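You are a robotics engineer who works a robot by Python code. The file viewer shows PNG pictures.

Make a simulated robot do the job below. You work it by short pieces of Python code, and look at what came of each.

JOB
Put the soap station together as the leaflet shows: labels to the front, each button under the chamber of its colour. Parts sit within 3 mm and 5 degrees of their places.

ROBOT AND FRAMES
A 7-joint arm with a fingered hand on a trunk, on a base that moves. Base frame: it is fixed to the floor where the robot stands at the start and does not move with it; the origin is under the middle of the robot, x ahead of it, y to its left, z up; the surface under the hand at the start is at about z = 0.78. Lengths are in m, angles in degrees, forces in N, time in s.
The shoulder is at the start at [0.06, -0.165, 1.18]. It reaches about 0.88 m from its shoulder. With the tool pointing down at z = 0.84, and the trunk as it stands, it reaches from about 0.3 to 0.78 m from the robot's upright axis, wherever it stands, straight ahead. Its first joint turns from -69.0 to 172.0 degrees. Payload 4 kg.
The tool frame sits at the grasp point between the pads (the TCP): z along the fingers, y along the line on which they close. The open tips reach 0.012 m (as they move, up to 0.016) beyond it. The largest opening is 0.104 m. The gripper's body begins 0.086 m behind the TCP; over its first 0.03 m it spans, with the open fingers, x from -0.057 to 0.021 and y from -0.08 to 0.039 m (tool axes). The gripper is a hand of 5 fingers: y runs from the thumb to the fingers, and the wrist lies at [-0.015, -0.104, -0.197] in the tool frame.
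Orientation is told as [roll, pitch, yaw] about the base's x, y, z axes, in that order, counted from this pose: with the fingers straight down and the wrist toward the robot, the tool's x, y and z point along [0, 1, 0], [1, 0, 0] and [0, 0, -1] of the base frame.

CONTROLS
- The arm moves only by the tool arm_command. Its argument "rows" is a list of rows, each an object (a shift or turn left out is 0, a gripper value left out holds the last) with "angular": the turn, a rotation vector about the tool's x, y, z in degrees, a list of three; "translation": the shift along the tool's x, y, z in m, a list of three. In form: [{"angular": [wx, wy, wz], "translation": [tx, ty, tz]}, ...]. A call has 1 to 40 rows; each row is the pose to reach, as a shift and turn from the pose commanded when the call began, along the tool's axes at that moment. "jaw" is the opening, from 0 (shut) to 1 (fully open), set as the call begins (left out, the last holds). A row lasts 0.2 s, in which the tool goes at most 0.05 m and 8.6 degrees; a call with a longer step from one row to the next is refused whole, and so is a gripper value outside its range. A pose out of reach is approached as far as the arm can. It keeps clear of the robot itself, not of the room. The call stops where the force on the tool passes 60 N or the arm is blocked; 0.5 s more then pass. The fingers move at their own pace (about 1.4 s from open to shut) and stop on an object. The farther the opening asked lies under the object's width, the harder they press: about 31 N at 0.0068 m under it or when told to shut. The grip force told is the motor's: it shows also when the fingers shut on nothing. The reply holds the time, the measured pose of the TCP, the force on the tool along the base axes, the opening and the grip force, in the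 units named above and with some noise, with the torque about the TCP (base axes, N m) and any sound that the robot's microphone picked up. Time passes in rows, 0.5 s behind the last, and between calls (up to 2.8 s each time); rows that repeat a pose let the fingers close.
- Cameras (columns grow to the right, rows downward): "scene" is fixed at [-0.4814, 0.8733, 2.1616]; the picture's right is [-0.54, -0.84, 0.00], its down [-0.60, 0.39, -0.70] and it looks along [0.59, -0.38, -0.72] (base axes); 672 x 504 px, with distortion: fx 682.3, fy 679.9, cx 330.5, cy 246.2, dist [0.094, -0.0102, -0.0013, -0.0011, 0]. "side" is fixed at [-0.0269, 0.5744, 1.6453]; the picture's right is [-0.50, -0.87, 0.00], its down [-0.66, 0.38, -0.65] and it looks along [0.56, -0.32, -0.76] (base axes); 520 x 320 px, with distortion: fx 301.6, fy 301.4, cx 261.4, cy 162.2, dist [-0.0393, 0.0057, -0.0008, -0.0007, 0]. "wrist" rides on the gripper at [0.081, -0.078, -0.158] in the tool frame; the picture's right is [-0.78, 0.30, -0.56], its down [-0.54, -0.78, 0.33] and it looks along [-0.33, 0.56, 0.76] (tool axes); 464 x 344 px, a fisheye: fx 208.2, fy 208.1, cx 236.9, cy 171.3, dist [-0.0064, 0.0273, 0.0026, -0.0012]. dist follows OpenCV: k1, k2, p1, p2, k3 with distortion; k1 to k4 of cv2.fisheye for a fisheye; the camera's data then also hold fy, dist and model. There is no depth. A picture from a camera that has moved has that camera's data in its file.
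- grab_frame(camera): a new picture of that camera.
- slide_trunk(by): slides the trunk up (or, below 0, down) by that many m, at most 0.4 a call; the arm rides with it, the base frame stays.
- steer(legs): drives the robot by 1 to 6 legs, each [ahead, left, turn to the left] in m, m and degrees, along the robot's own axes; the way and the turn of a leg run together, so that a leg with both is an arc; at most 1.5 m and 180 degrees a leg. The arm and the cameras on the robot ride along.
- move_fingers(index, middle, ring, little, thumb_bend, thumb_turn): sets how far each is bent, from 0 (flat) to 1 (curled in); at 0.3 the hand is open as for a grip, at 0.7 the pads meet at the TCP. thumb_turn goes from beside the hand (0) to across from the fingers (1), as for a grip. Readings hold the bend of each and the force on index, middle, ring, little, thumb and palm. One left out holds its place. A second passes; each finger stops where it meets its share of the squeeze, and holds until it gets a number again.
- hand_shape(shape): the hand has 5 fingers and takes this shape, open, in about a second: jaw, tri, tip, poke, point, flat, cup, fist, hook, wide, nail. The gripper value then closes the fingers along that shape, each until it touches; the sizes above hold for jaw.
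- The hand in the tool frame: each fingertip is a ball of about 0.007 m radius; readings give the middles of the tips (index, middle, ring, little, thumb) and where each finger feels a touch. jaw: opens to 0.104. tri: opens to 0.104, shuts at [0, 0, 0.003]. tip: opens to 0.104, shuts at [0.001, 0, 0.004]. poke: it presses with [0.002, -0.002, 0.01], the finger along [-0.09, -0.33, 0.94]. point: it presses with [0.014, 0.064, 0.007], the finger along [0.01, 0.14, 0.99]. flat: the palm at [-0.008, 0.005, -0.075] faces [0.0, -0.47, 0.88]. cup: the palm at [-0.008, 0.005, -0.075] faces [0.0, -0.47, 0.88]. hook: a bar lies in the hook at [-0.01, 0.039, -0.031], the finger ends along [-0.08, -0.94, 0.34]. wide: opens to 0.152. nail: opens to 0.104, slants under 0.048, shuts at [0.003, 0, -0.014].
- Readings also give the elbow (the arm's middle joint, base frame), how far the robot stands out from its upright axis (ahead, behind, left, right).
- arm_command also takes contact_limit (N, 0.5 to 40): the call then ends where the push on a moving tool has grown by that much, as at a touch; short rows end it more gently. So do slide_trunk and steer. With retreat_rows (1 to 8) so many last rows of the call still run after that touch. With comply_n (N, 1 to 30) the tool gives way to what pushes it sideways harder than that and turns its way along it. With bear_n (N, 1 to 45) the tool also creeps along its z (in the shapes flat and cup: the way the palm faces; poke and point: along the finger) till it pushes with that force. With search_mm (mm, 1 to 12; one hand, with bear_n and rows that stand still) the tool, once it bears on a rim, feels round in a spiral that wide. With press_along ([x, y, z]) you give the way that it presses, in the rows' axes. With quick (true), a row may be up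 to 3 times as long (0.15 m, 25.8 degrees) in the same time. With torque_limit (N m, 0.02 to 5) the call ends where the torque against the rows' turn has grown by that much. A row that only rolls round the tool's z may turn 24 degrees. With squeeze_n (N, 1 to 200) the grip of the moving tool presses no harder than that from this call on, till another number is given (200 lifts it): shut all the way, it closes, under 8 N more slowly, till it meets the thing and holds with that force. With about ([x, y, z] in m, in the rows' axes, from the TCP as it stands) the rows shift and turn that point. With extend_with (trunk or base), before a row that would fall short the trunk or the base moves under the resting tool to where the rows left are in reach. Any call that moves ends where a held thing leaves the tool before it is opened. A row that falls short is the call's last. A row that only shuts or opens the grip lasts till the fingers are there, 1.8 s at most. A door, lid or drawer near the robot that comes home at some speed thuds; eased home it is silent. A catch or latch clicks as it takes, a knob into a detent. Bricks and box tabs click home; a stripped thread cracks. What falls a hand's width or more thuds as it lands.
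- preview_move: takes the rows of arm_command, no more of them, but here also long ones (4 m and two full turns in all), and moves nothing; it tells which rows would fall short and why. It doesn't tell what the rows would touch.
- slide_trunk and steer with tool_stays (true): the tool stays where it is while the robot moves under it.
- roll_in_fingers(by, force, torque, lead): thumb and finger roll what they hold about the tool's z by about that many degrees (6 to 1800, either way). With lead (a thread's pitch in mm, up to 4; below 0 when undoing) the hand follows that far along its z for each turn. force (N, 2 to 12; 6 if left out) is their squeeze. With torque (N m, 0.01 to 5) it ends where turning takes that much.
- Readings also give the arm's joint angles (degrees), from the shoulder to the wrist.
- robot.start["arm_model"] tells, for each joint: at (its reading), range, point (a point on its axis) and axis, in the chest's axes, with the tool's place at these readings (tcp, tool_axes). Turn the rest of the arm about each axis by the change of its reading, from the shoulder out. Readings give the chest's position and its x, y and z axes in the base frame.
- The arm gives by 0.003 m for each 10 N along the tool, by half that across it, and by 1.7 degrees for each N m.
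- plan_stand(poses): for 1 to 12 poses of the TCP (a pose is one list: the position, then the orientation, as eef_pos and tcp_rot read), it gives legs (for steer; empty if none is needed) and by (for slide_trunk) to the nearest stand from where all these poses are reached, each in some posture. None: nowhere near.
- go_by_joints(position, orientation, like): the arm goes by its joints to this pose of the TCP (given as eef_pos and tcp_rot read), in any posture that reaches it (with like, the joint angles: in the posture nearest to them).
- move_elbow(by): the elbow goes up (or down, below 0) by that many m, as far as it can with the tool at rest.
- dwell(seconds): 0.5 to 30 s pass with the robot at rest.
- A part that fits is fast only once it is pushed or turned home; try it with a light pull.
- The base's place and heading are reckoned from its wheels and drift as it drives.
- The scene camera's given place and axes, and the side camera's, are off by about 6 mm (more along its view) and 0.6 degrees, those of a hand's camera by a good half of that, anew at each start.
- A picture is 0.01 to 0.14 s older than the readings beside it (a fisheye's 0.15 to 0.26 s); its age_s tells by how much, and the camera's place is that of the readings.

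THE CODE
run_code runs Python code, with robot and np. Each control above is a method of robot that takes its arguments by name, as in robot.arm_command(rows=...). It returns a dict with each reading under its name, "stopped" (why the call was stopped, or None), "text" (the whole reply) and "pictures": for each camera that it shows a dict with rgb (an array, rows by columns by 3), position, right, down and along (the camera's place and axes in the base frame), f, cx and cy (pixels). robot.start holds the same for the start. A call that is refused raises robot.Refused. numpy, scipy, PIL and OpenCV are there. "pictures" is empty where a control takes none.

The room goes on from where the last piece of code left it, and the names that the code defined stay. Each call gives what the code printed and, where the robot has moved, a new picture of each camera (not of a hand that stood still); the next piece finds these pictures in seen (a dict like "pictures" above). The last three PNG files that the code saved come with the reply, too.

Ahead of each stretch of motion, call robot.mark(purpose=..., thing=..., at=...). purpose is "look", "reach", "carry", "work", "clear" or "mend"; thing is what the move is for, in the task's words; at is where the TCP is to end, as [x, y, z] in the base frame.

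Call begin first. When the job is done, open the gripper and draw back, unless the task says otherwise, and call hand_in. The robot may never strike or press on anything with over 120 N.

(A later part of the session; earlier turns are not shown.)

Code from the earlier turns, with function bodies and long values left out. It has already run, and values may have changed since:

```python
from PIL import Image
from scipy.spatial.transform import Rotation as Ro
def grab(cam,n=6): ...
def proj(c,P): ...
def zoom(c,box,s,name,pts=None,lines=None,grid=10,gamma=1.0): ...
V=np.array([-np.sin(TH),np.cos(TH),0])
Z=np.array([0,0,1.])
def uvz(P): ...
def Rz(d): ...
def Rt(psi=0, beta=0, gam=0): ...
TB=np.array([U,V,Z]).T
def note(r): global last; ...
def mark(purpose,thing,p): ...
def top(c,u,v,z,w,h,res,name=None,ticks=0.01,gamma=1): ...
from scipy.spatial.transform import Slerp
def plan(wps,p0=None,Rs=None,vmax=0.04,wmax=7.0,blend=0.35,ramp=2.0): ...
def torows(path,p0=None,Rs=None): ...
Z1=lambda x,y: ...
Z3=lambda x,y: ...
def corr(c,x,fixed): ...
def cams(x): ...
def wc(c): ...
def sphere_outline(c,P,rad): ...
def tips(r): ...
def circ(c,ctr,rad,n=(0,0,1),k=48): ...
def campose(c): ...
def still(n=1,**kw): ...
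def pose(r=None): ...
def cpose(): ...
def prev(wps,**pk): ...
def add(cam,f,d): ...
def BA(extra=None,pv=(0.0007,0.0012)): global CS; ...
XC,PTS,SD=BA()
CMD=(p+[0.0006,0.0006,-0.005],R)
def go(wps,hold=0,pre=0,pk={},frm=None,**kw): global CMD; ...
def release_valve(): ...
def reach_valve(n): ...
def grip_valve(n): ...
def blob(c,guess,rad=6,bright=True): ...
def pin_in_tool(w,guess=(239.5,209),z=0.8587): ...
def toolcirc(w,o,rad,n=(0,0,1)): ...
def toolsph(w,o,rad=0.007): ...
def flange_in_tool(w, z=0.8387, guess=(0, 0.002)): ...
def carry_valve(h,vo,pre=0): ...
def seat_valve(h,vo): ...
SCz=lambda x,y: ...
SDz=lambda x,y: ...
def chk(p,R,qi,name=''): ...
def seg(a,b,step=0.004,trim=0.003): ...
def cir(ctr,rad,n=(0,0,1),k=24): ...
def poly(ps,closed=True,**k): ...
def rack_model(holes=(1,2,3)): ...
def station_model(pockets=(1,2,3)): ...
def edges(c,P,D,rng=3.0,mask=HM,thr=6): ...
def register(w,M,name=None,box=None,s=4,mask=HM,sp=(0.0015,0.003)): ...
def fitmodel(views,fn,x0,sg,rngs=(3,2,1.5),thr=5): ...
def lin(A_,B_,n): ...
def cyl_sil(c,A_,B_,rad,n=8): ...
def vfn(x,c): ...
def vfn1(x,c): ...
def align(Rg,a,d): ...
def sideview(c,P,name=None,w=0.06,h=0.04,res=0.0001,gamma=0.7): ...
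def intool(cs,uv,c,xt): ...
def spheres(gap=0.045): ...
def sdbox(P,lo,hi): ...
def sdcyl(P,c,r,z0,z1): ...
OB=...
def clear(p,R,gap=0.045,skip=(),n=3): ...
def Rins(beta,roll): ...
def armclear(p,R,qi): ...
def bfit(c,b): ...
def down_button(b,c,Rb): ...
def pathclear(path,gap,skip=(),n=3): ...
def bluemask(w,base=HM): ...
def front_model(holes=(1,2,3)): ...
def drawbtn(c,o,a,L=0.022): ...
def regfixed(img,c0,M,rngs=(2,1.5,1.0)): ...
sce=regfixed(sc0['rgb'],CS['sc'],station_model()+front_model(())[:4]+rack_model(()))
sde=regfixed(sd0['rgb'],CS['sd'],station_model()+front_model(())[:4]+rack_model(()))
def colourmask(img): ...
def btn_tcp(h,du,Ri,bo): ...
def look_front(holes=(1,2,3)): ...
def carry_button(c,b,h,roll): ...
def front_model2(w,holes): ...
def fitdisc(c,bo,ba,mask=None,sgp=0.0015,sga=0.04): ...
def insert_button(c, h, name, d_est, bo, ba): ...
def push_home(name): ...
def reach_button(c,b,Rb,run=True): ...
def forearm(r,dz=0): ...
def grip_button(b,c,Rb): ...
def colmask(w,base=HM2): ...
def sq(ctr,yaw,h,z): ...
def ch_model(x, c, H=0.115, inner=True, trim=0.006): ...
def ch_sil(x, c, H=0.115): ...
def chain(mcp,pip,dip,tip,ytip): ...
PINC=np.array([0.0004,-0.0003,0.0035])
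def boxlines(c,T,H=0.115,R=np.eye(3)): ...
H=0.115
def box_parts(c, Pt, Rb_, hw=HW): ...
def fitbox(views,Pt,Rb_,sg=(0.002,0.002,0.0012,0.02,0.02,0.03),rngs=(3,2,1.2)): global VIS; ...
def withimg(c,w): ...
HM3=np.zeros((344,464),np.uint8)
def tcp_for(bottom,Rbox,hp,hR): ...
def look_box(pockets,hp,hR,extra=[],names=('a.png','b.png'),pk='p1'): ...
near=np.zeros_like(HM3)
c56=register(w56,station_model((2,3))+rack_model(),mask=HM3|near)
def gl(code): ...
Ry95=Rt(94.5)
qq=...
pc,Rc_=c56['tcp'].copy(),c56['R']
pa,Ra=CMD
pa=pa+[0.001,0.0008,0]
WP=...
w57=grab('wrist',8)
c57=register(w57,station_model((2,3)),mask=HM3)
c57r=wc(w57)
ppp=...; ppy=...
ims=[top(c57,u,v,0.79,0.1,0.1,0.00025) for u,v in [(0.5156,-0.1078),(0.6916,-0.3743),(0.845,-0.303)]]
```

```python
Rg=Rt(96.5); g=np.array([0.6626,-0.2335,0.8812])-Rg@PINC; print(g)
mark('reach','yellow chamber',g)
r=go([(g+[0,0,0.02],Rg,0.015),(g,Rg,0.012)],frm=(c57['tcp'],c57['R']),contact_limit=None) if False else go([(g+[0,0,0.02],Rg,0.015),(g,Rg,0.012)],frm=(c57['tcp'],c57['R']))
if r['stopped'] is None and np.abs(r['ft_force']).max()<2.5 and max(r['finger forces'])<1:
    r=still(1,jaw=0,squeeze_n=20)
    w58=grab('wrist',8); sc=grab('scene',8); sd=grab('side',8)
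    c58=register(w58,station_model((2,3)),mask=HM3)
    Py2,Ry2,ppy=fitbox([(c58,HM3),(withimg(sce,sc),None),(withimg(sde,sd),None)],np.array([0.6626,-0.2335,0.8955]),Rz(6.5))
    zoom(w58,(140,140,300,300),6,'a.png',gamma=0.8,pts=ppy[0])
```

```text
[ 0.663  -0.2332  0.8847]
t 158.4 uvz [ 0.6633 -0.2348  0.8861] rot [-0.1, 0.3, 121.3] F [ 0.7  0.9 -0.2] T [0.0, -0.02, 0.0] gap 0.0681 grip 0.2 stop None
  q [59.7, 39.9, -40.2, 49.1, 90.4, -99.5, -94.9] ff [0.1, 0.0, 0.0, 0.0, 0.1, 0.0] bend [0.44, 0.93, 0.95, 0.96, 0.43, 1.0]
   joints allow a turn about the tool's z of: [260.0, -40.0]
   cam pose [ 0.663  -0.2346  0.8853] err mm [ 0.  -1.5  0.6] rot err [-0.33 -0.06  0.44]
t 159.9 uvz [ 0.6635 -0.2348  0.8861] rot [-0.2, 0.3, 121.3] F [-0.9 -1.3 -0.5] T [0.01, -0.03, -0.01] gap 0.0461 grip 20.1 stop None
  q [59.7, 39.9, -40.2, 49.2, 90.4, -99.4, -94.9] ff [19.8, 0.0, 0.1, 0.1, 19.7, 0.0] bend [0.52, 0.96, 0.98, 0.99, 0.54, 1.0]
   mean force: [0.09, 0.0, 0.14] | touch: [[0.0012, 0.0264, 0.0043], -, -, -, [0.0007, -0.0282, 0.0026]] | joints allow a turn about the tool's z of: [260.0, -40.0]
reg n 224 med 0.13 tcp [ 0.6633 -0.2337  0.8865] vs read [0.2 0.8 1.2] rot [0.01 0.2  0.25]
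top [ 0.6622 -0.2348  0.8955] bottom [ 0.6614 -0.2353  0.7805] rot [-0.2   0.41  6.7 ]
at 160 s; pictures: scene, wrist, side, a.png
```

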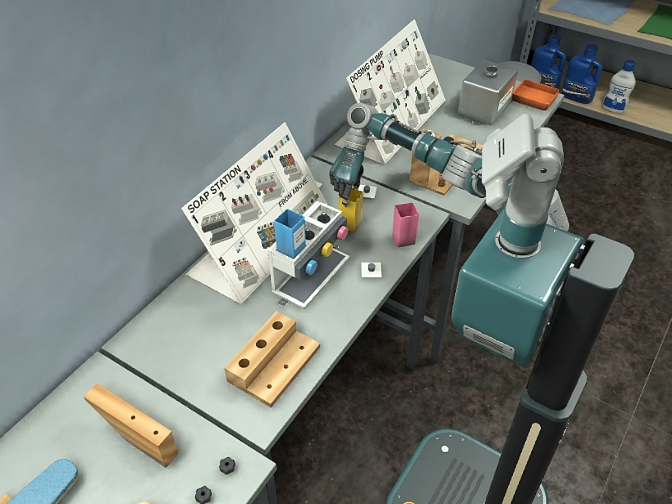

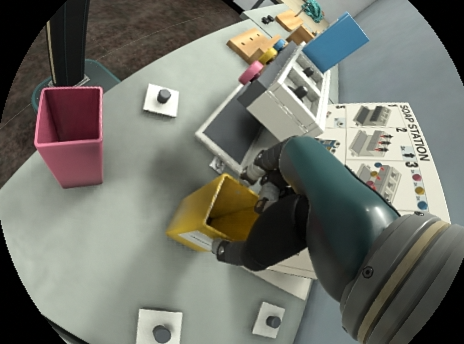

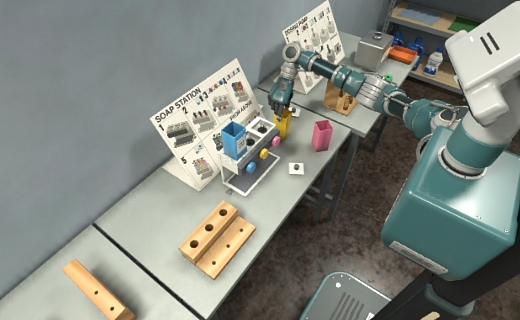

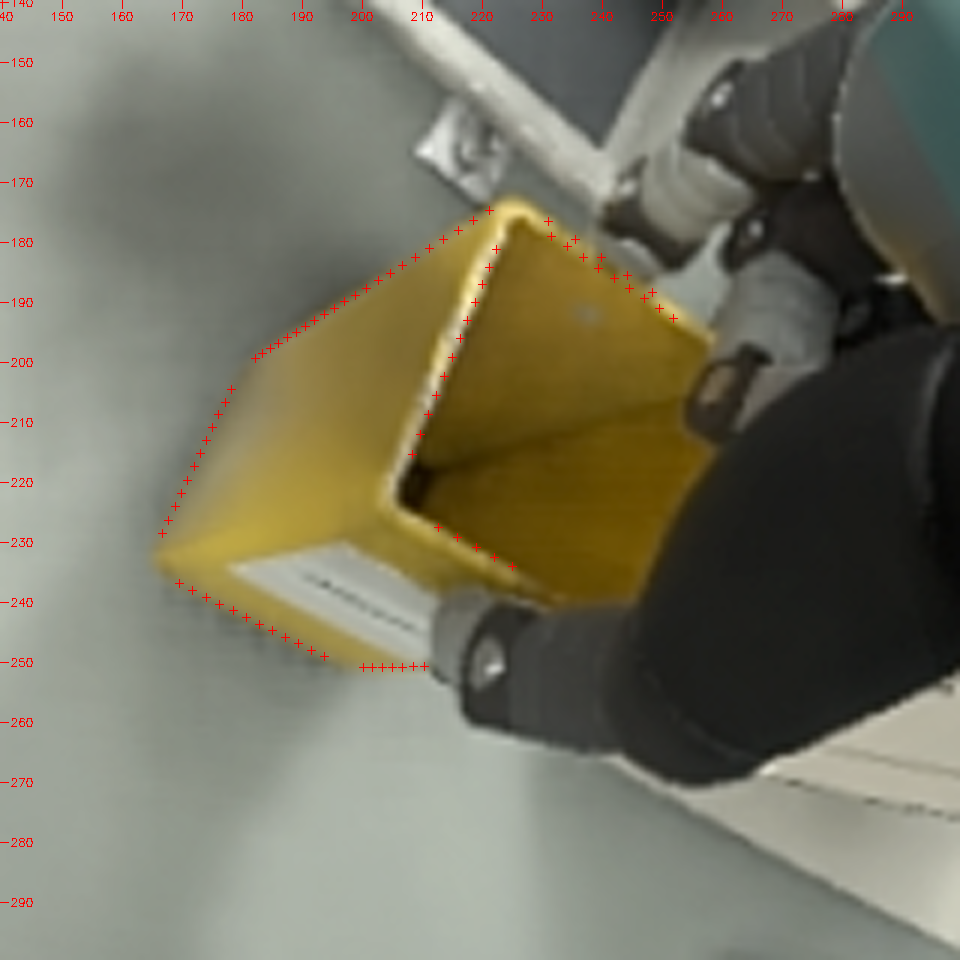

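```python
p,R=c58['tcp'],c58['R']; hp=R.T@(Py2-p); hR=R.T@Ry2; print(hp,hR)
P2=PTS['p2']
tg,Rg=tcp_for([P2[0],P2[1],0.957],Rz(-90.1),hp,hR); print(tg)
mid=Slerp([0,1],Ro.from_matrix([R,Rg])); mm=lambda t: mid(t).as_matrix()
WP=[(p+[0,0,0.025],R,0.02),(np.array([0.662,-0.228,1.02]),mm(0.3),0.035),(np.array([0.657,-0.18,1.095]),mm(0.58),0.035),(np.array([0.652,-0.05,1.095]),mm(0.97),0.03),(tg+[0,0,0.018],Rg,0.02),(tg,Rg,0.01)]
path=plan(WP,p,R); print(len(path))
for pp_,RR in path:
    B=pp_+RR@hp-H*(RR@hR)[:,2]; print(B.round(3),round(np.degrees(np.arctan2((RR@hR)[1,0],(RR@hR)[0,0]))),end='; ')
txt=robot.preview_move(rows=torows(path,p,R))['text'].split('\n')[0]; print(txt)
if 'every row' in txt:
    mark('carry','yellow chamber',tg-[0,0,0.029])
    r=go(WP,frm=(p,R),hold=3)
    c59,Pt,Rb_,hp2,hR2=look_box((3,),hp,hR,pk='p2')
    print('foot off',Pt-H*Rb_[:,2]-P2, hp2)
```

```text
[ 0.0013 -0.001  -0.009 ] [[-1.     -0.     -0.0083]
 [-0.      1.      0.0009]
 [ 0.0083  0.0009 -1.    ]]
[ 0.6518 -0.01    1.063 ]
21
[ 0.661 -0.235  0.785] 7; [ 0.661 -0.235  0.8  ] 6; [ 0.661 -0.234  0.824] 2; [ 0.661 -0.233  0.85 ] -5; [ 0.66  -0.231  0.875] -12; [ 0.66  -0.229  0.901] -19; [ 0.659 -0.222  0.923] -26; [ 0.658 -0.21   0.942] -33; [ 0.657 -0.198  0.961] -39; [ 0.655 -0.185  0.98 ] -46; [ 0.655 -0.167  0.989] -53; [ 0.654 -0.143  0.989] -60; [ 0.653 -0.12   0.989] -67; [ 0.652 -0.096  0.989] -74; [ 0.652 -0.072  0.989] -80; [ 0.651 -0.049  0.988] -86; [ 0.651 -0.03   0.982] -89; [ 0.651 -0.013  0.976] -90; [ 0.651 -0.009  0.967] -90; [ 0.651 -0.009  0.959] -90; [ 0.651 -0.009  0.957] -90; every row is in reach
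t 164.9 uvz [ 0.6492 -0.0103  1.0623] rot [-0.5, 0.0, 24.6] F [ 0.7  0.1 -0.4] T [0.01, -0.01, 0.0] gap 0.0451 grip 20.0 stop None
  q [70.9, 33.5, -52.6, 106.6, 46.8, -100.1, 52.9] ff [19.5, 0.0, 0.0, 0.0, 19.6, 0.0] bend [0.52, 1.0, 1.0, 1.0, 0.55, 0.99]
   mean force: [0.08, 0.15, -0.68] | touch: [[0.0017, 0.026, 0.0046], -, -, -, [0.0014, -0.0282, 0.0029]] | joints allow a turn about the tool's z of: [140.0, -190.0]
   cam pose [ 0.651  -0.0091  1.0617] err mm [-0.8  0.9 -1.4] rot err [0.02 0.04 0.35]
reg n 239 med 0.10 tcp [ 0.6514 -0.0093  1.0616] vs read [ 0.4 -0.2 -0.1] rot [-0.06 -0.01 -0.1 ]
top [ 0.6499 -0.0066  1.0715] bottom [ 0.6477 -0.0046  0.9565] rot [ -1.14   0.97 -92.04]
foot off [-0.0031  0.0041  0.0109] [ 0.0027 -0.0014 -0.0099]
at 165 s; pictures: scene, wrist, side, a.png, b.png
```

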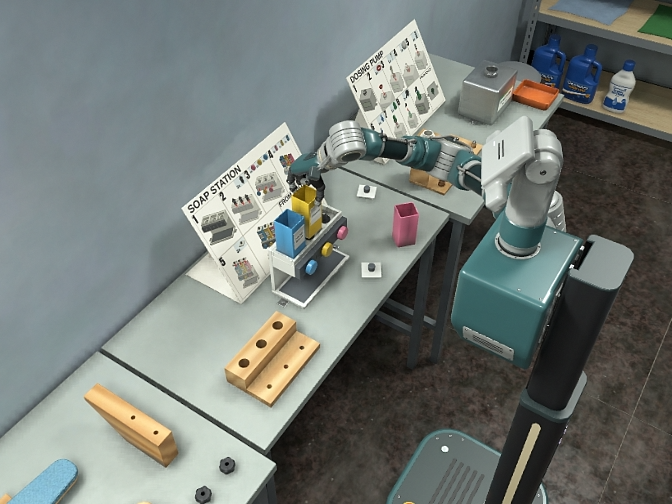

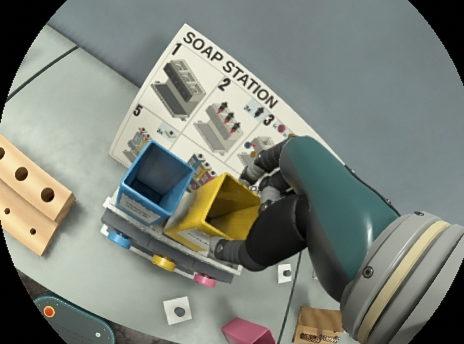

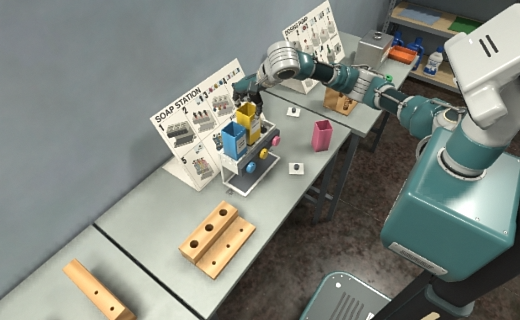

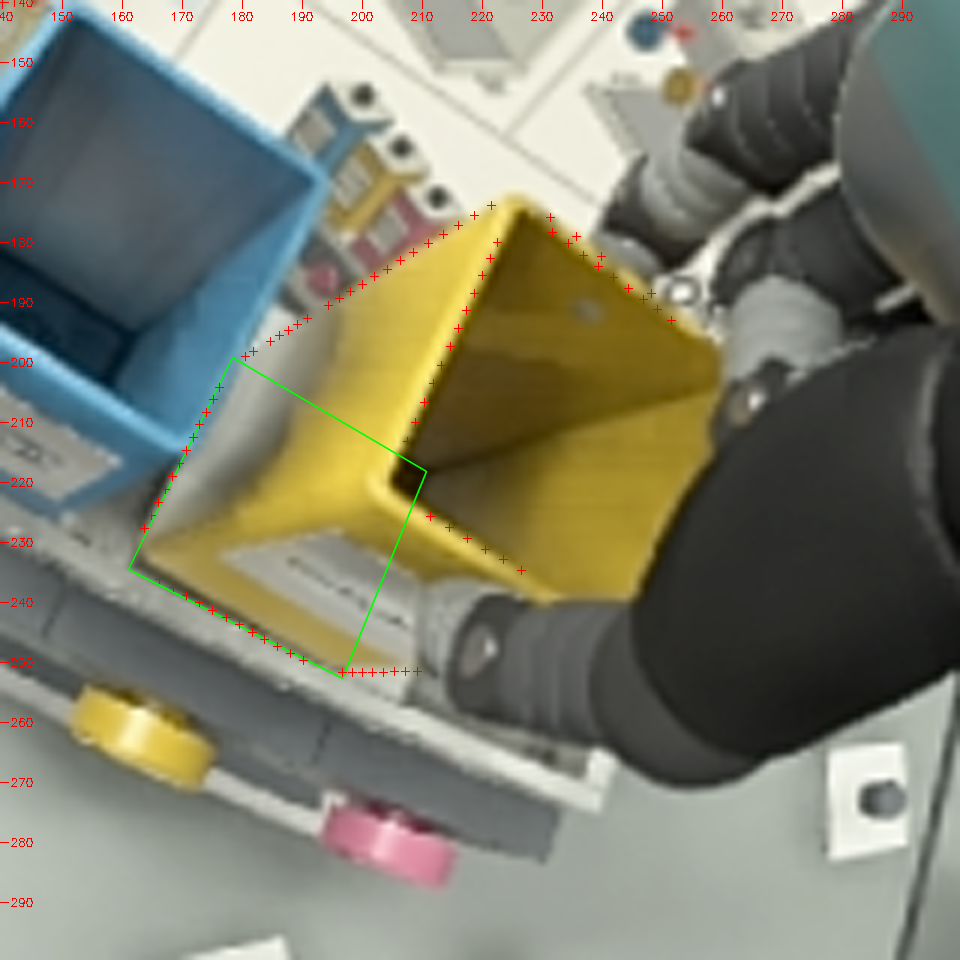

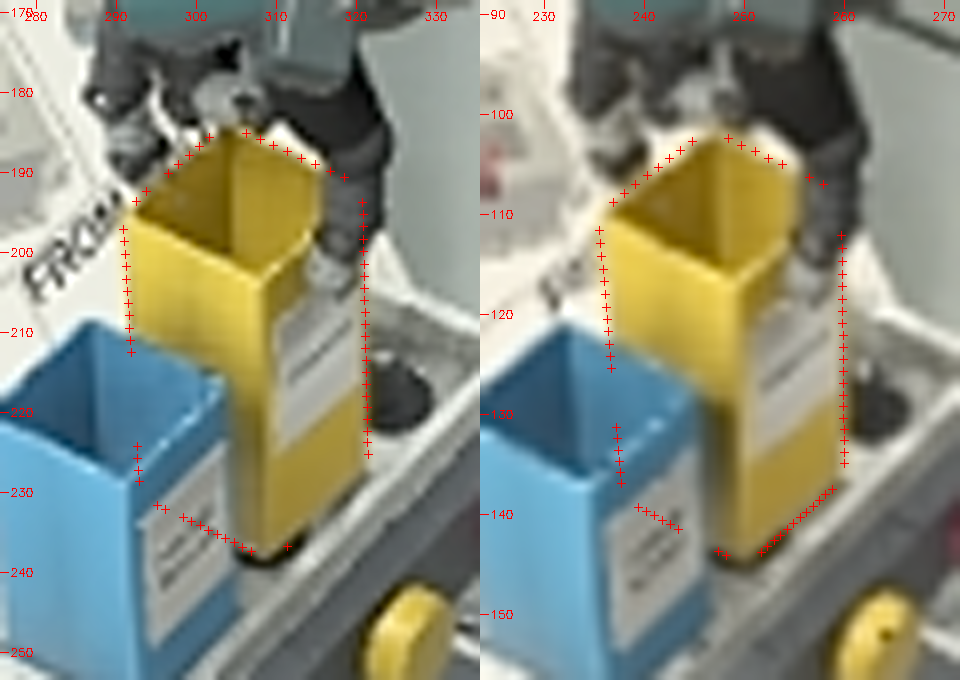

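```python
print({k:np.round(v,4) for k,v in PTS.items() if k[0] in 'td'})
c60,Pt,Rb_,hp2,hR2=look_box((3,),hp2,hR2,pk='p2')
print('foot off',Pt-H*Rb_[:,2]-P2, hp2)
w60=grab('wrist',8)
MM=station_model((2,3))+rack_model()
zoom(w60,(0,120,260,310),4,'c.png',gamma=0.8,lines=[proj(c60,m[0]@TB.T) for m in MM])
```

```text
{'tFL': array([0.6174, 0.0993, 0.9455]), 'tFR': array([ 0.6172, -0.1164,  0.9455]), 'dTR': array([ 0.6009, -0.1162,  0.9293]), 'dTL': array([0.6011, 0.0987, 0.9296])}
reg n 241 med 0.10 tcp [ 0.6514 -0.0093  1.0616] vs read [ 0.4 -0.2 -0. ] rot [-0.07 -0.01 -0.1 ]
top [ 0.6498 -0.0065  1.0716] bottom [ 0.6477 -0.0044  0.9567] rot [ -1.08   1.02 -92.18]
foot off [-0.0031  0.0042  0.011 ] [ 0.0027 -0.0015 -0.01  ]
at 165 s; pictures: a.png, b.png, c.png
```

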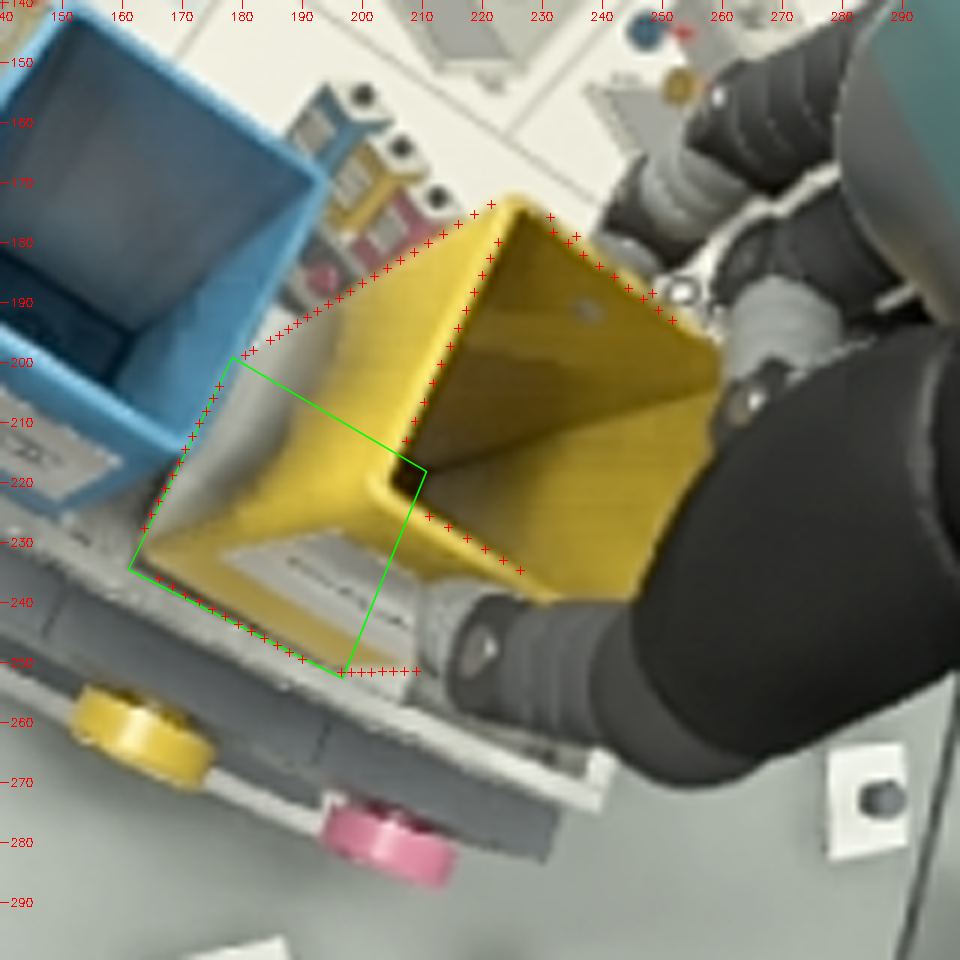

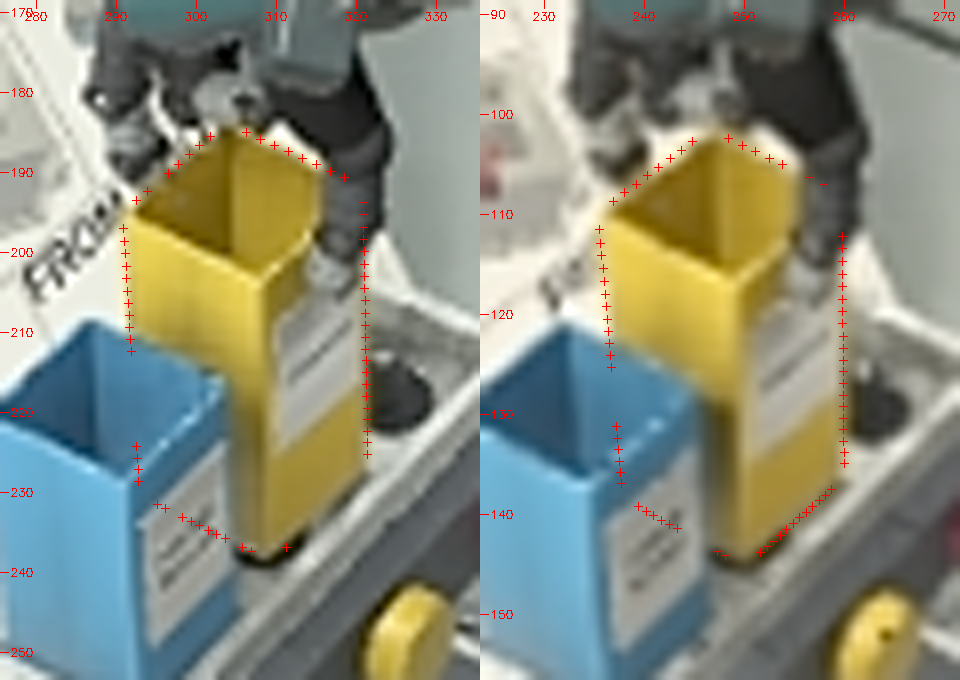

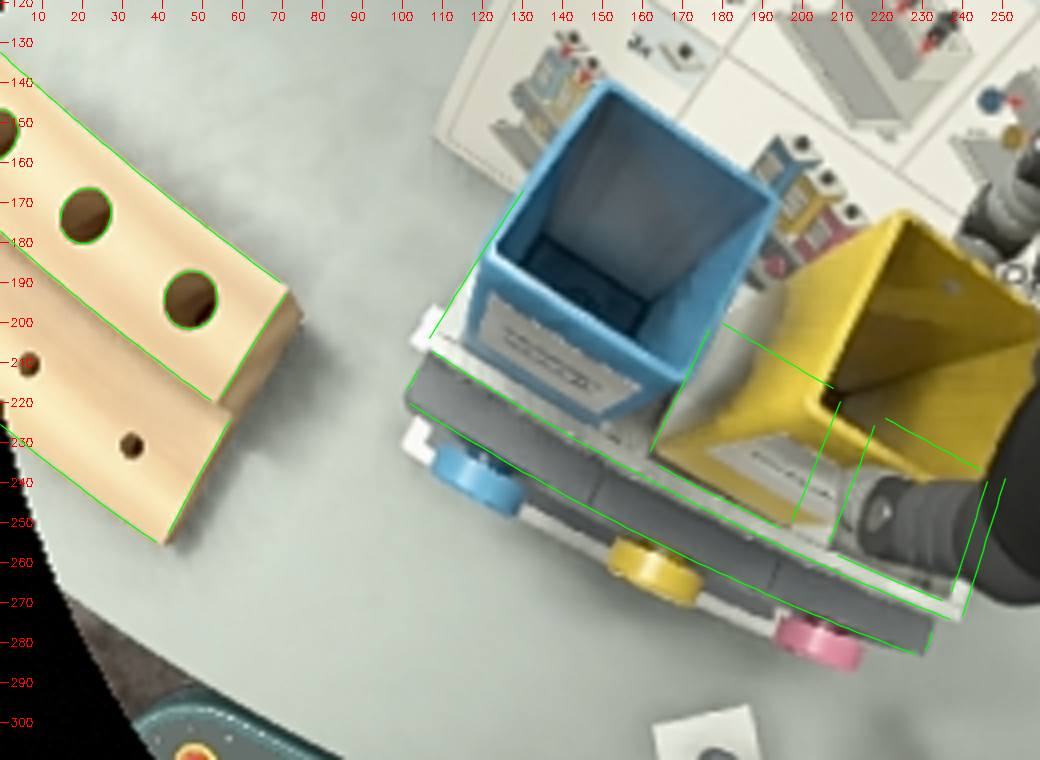

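```python
def seat_chamber(c,hp,hR,P,Rbox,name):
    t1,Rg=tcp_for([P[0],P[1],0.951],Rbox,hp,hR); t2,_=tcp_for([P[0],P[1],0.925],Rbox,hp,hR)
    mark('carry',name,t2+[0,0,0.003])
    r=go([(t1,Rg,0.003),(t2,Rg,0.004)],frm=(c['tcp'],c['R']),pk=dict(wmax=1.0,blend=0.1,ramp=1),contact_limit=5)
    pa,Ra=cpose(); zb=pa[2]-(t2[2]-0.925); print('foot z',zb)
    if zb<0.933:
        mark('work',name,pa-[0,0,0.002])
        r=go([(pa-[0,0,0.011],Ra,0.003)],frm=(pa,Ra),pk=dict(ramp=0.5),contact_limit=20)
    return r
hp,hR=hp2,hR2
r=seat_chamber(c60,hp,hR,P2,Rz(-90.1),'yellow chamber')
w61=grab('wrist',8); sc=grab('scene',8); sd=grab('side',8)
c61=register(w61,station_model((3,))+rack_model(),mask=HM3|near)
LL=[np.array(sq(PTS[k],0,h,z)*2) for k in('p1','p2') for h,z in((0.0262,1.043),(0.0243,1.043))]
zoom(w61,(90,110,300,300),5,'a.png',gamma=0.8,lines=[proj(c61,x@TB.T) for x in LL])
Image.fromarray(np.hstack([zoom(sc,(270,180,340,265),8,None,gamma=0.8,lines=[proj(sce,x@TB.T) for x in LL[::2]]),zoom(sd,(215,100,275,168),10,None,gamma=0.8,lines=[proj(sde,x@TB.T) for x in LL[::2]])])).save('b.png')
```

```text
t 166.6 uvz [ 0.6519 -0.0124  1.0551] rot [-1.3, -1.0, 26.2] F [-0.   0.9  1.7] T [-0.01, 0.02, -0.02] gap 0.0451 grip 19.8 stop stopped in row 6: the force on the tool changed by as much as was asked; the commanded pose now lies on the row's line, as far along as the tool got
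  q [70.0, 34.4, -53.0, 107.2, 45.8, -98.4, 51.3] ff [19.7, 0.1, 0.0, 0.0, 19.6, 0.1] bend [0.52, 1.0, 1.0, 1.0, 0.55, 1.0]
   touch: [[0.0006, 0.0259, 0.0036], -, -, -, [-0.0002, -0.0276, 0.0029]] | joints allow a turn about the tool's z of: [140.0, -190.0] | stopped in row 6: the force on the tool changed by as much as was asked; the commanded pose now lies on the row's line, as far along as the tool got
   cam pose [ 0.6529 -0.0128  1.0562] err mm [ 0.2 -1.3 26. ] rot err [ 0.24 -0.1  -0.71]
foot z 0.9510461103314827
reg n 251 med 0.10 tcp [ 0.6533 -0.0133  1.0552] vs read [ 0.4 -0.4 -1. ] rot [-0.04  0.02 -0.12]
at 167 s; pictures: scene, wrist, side, a.png, b.png
```

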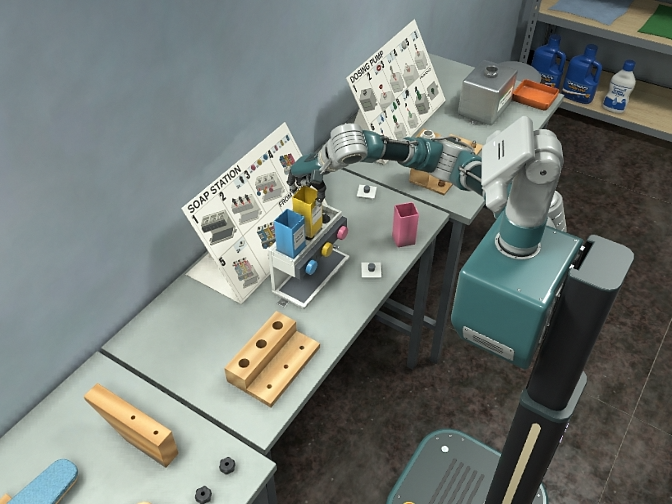

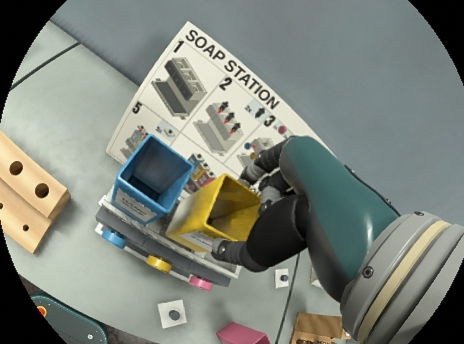

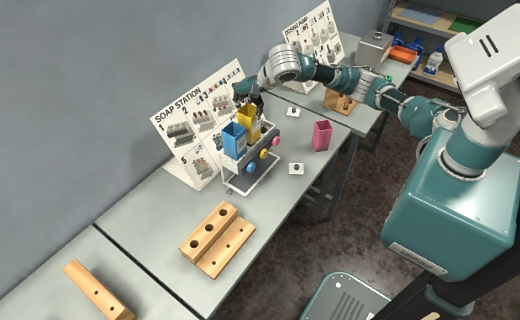

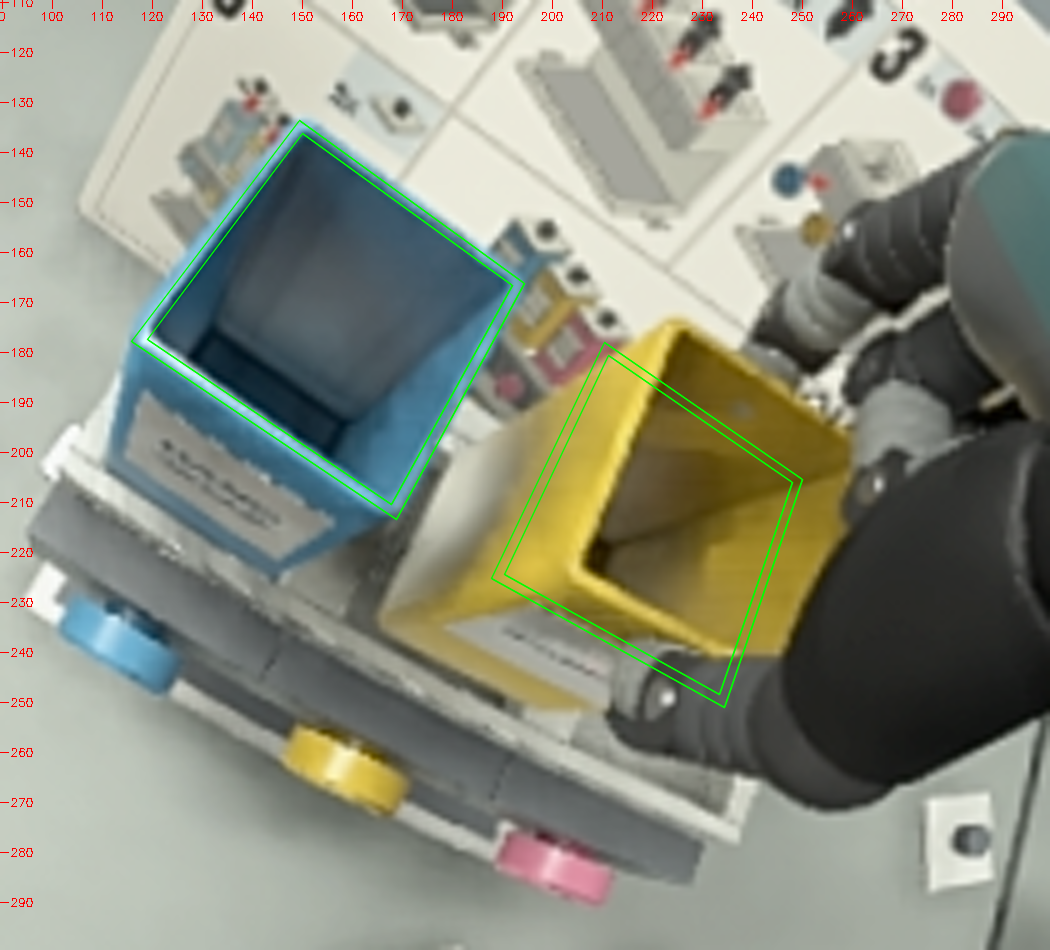

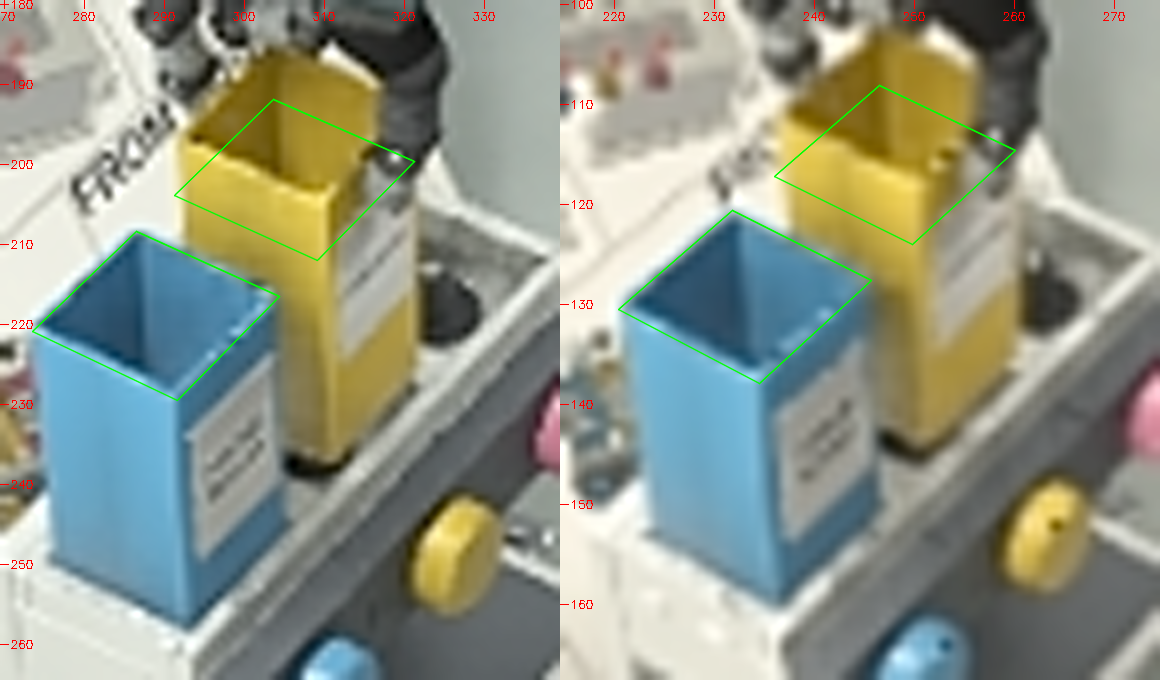

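```python
c62,Pt,Rb_,hp2,hR2=look_box((3,),hp,hR,pk='p2')
print('foot off',Pt-H*Rb_[:,2]-P2, hp2)
c62,Pt,Rb_,hp2,hR2=look_box((3,),hp2,hR2,pk='p2')
print('foot off',Pt-H*Rb_[:,2]-P2, hp2)
print(Ro.from_matrix(hR2@hR.T).as_rotvec(degrees=True))
```

```text
reg n 252 med 0.10 tcp [ 0.6533 -0.0132  1.0552] vs read [ 0.4 -0.4 -1. ] rot [-0.03  0.02 -0.12]
top [ 0.6518 -0.0117  1.0649] bottom [ 0.6525 -0.0137  0.9499] rot [  0.33  -1.03 -88.49]
foot off [ 0.0017 -0.0051  0.0042] [ 0.0014 -0.0013 -0.0097]
reg n 250 med 0.10 tcp [ 0.6533 -0.0132  1.0552] vs read [ 0.4 -0.4 -1. ] rot [-0.04  0.03 -0.12]
top [ 0.6519 -0.0117  1.0648] bottom [ 0.6526 -0.0138  0.9498] rot [  0.32  -1.05 -88.33]
foot off [ 0.0017 -0.0052  0.0041] [ 0.0013 -0.0012 -0.0096]
[-0.3116 -1.1555 -2.4365]
at 167 s; pictures: a.png, b.png
```

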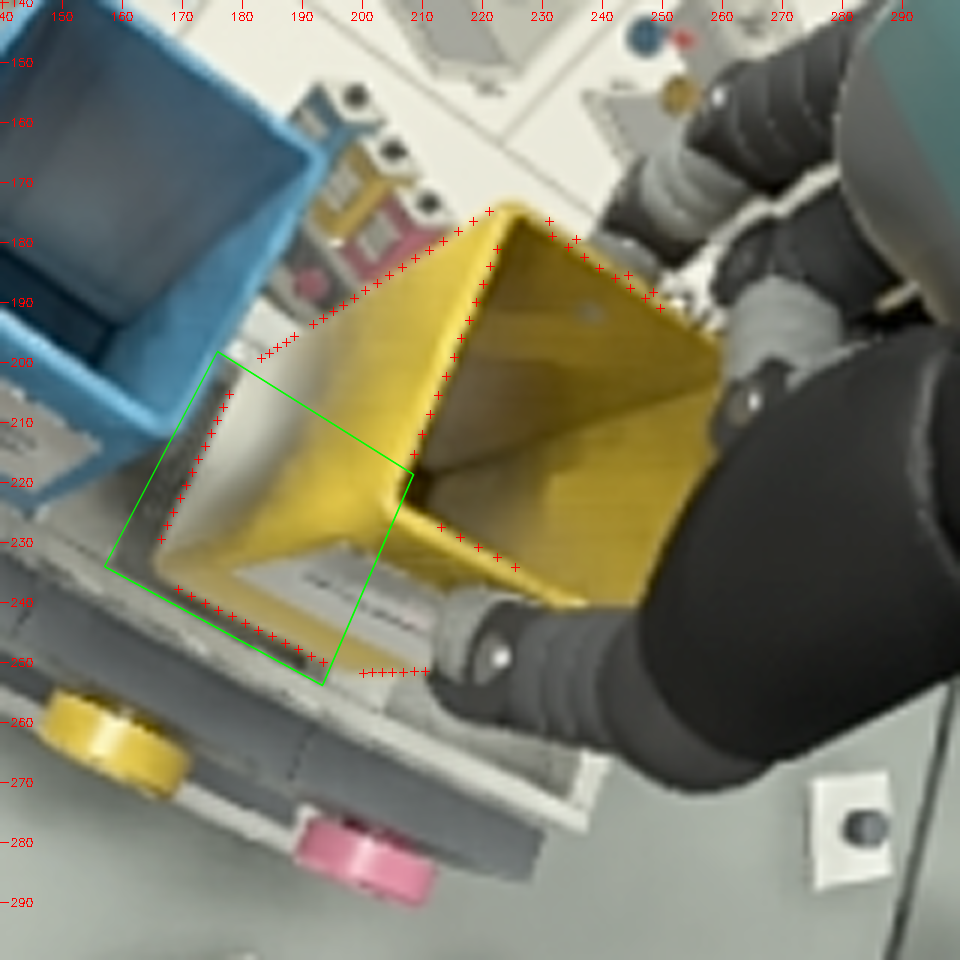

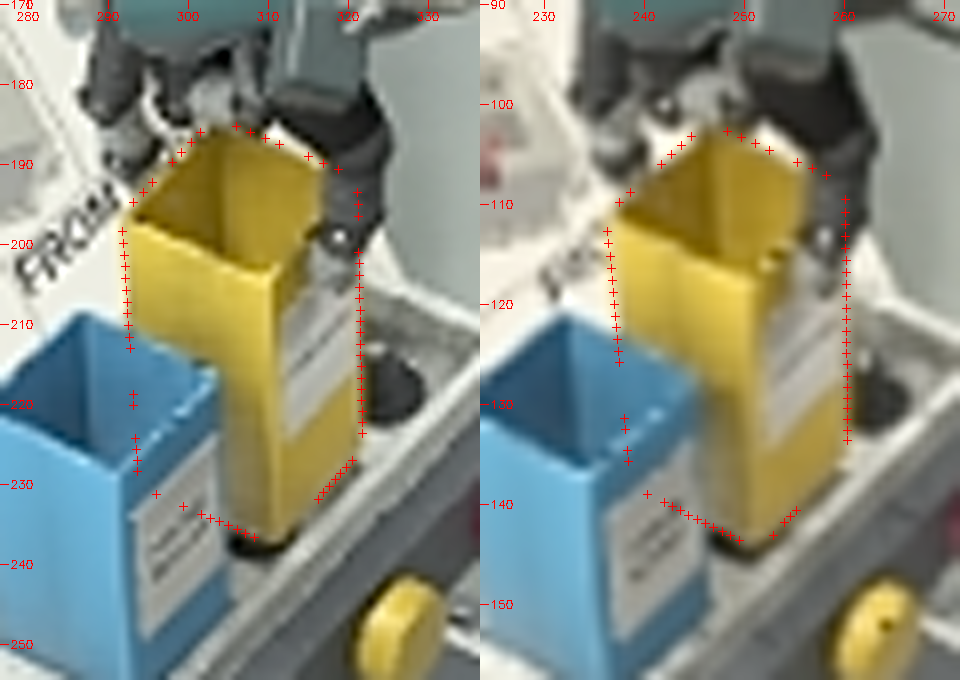

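```python
hp,hR=hp2,hR2
t1,Rg=tcp_for([P2[0],P2[1],0.9515],Rz(-90.1),hp,hR)
mark('carry','yellow chamber',t1-[0,0,0.023])
r=go([(c62['tcp']+[0,0.0005,0.002],c62['R'],0.003),(t1,Rg,0.003)],frm=(c62['tcp'],c62['R']),pk=dict(wmax=1.0,blend=0.2,ramp=1))
c63,Pt,Rb_,hp2,hR2=look_box((3,),hp,hR,pk='p2')
off=Pt-H*Rb_[:,2]-P2; print('foot off',off,hp2)
def down_chamber(c,Pt,Rb_,P,name):
    off=Pt-H*Rb_[:,2]-P; zb=(Pt-H*Rb_[:,2])[2]
    t1=c['tcp']-[off[0],off[1],0.001]; t2=t1+[0,0,0.926-zb]
    mark('carry',name,t2+[0,0,0.003])
    r=go([(t1,c['R'],0.003),(t2,c['R'],0.004)],frm=(c['tcp'],c['R']),pk=dict(blend=0.1,ramp=1),contact_limit=5)
    pa,Ra=cpose(); zb=pa[2]-(t2[2]-0.925); print('foot z',zb)
    if zb<0.933:
        mark('work',name,pa-[0,0,0.002])
        r=go([(pa-[0,0,0.011],Ra,0.003)],frm=(pa,Ra),pk=dict(ramp=0.5),contact_limit=20)
    return r
if np.hypot(*off[:2])<0.0022:
    r=down_chamber(c63,Pt,Rb_,P2,'yellow chamber')
    w64=grab('wrist',8); sc=grab('scene',8); sd=grab('side',8)
    c64=register(w64,station_model((3,))+rack_model(),mask=HM3|near)
    zoom(w64,(90,110,300,300),5,'a.png',gamma=0.8,lines=[proj(c64,x@TB.T) for x in LL])
    Image.fromarray(np.hstack([zoom(sc,(270,180,340,265),8,None,gamma=0.8,lines=[proj(sce,x@TB.T) for x in LL[::2]]),zoom(sd,(215,100,275,168),10,None,gamma=0.8,lines=[proj(sde,x@TB.T) for x in LL[::2]])])).save('b.png')
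```

```text
t 167.8 uvz [ 0.6517 -0.0099  1.0563] rot [-0.7, -0.8, 24.5] F [ 0.1  0.4 -0.5] T [0.01, -0.02, -0.03] gap 0.0449 grip 20.3 stop None
  q [70.1, 33.7, -52.9, 107.1, 45.4, -99.4, 53.2] ff [18.5, 0.0, 0.1, 0.0, 18.5, 0.1] bend [0.53, 1.0, 1.0, 1.0, 0.55, 0.99]
   touch: [[0.0006, 0.0257, 0.0042], -, -, -, [0.0017, -0.0282, 0.0042]] | joints allow a turn about the tool's z of: [140.0, -200.0]
   cam pose [ 0.6524 -0.0095  1.0579] err mm [0.3 0.6 1. ] rot err [-0.31 -0.13  0.24]
reg n 244 med 0.10 tcp [ 0.6524 -0.0095  1.0567] vs read [-0.  -0.  -1.2] rot [ 0.    0.01 -0.17]
top [ 0.6514 -0.0076  1.0648] bottom [ 0.6488 -0.006   0.9499] rot [ -1.27   0.78 -89.71]
foot off [-0.002   0.0026  0.0042] [ 0.0018 -0.0009 -0.0082]
at 168 s; pictures: scene, wrist, side, a.png, b.png
```

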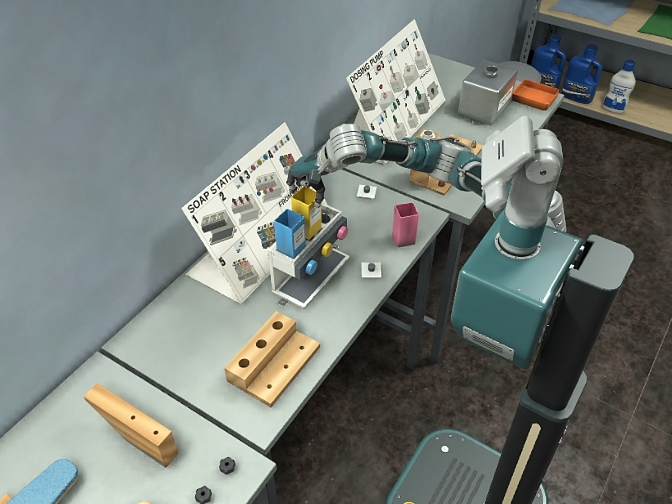

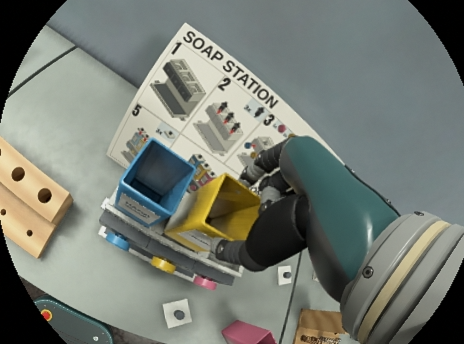

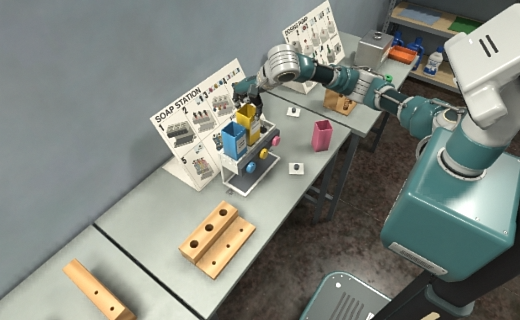

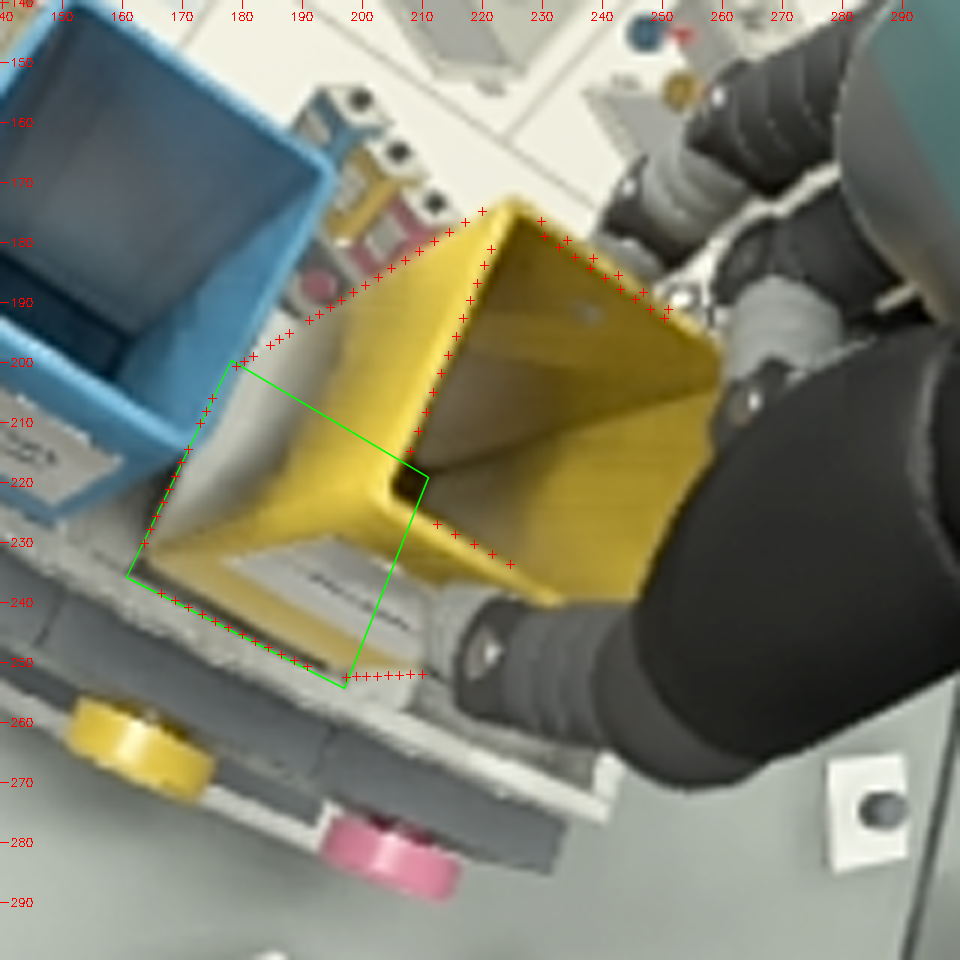

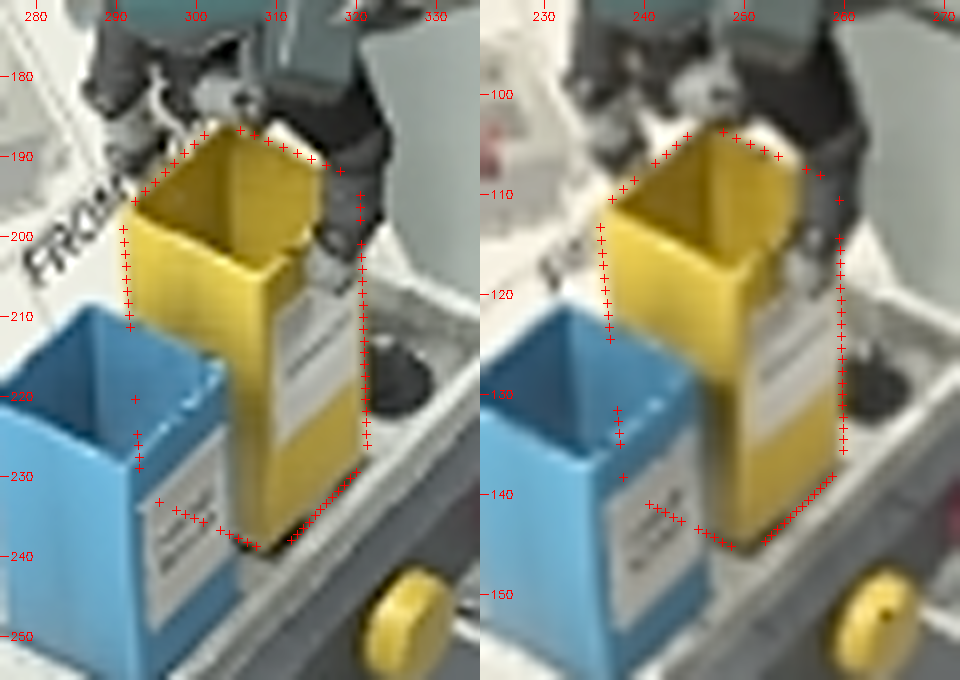

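```python
w65=grab('wrist',10); sc=grab('scene',10); sd=grab('side',10)
print([round(float(np.abs(s[170:255,160:250]-w65['rgb'][170:255,160:250]).mean()),2) for s in w65['stack']])
c65=register(w65,station_model((3,))+rack_model(),mask=HM3|near)
views=[(c65,HM3),(withimg(sce,sc),None),(withimg(sde,sd),None)]
for P0,Rb0 in [(np.array([0.6508,-0.0086,1.0665]),Rz(-90)),(Pt,Rb_)]:
    Pt1,Rb1,pp=fitbox(views,P0,Rb0,rngs=(1.5,1.2,1.0)); print(Pt1-H*Rb1[:,2]-P2)
ideal=[np.array(sq(P2,0,h,z)*2) for h,z in((0.0262,1.0665),(0.0262,0.9515),(0.028,0.9456))]
zoom(w65,(150,165,270,265),9,'a.png',gamma=0.8)
zoom(w65,(150,165,270,265),9,'b.png',gamma=0.8,lines=[proj(c65,x@TB.T) for x in ideal])
Image.fromarray(np.hstack([zoom(sc,(285,180,330,245),12,None,gamma=0.8,lines=[proj(sce,x@TB.T) for x in ideal[:2]]),zoom(sd,(230,98,266,150),15,None,gamma=0.8,lines=[proj(sde,x@TB.T) for x in ideal[:2]])])).save('c.png')
```

```text
[4.42, 7.99, 1.02, 3.51, 0.77, 0.67, 0.76, 0.94, 5.4, 4.7]
reg n 243 med 0.10 tcp [ 0.6524 -0.0094  1.0566] vs read [-0.   0.  -1.2] rot [ 0.    0.02 -0.17]
top [ 0.6507 -0.0072  1.0661] bottom [ 0.6519 -0.0069  0.9511] rot [  0.6    0.2  -91.73]
[0.0011 0.0018 0.0054]
top [ 0.6517 -0.0078  1.0638] bottom [ 0.6489 -0.0062  0.9488] rot [ -1.39   0.86 -89.59]
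[-0.0019  0.0025  0.0031]
at 168 s; pictures: a.png, b.png, c.png
```

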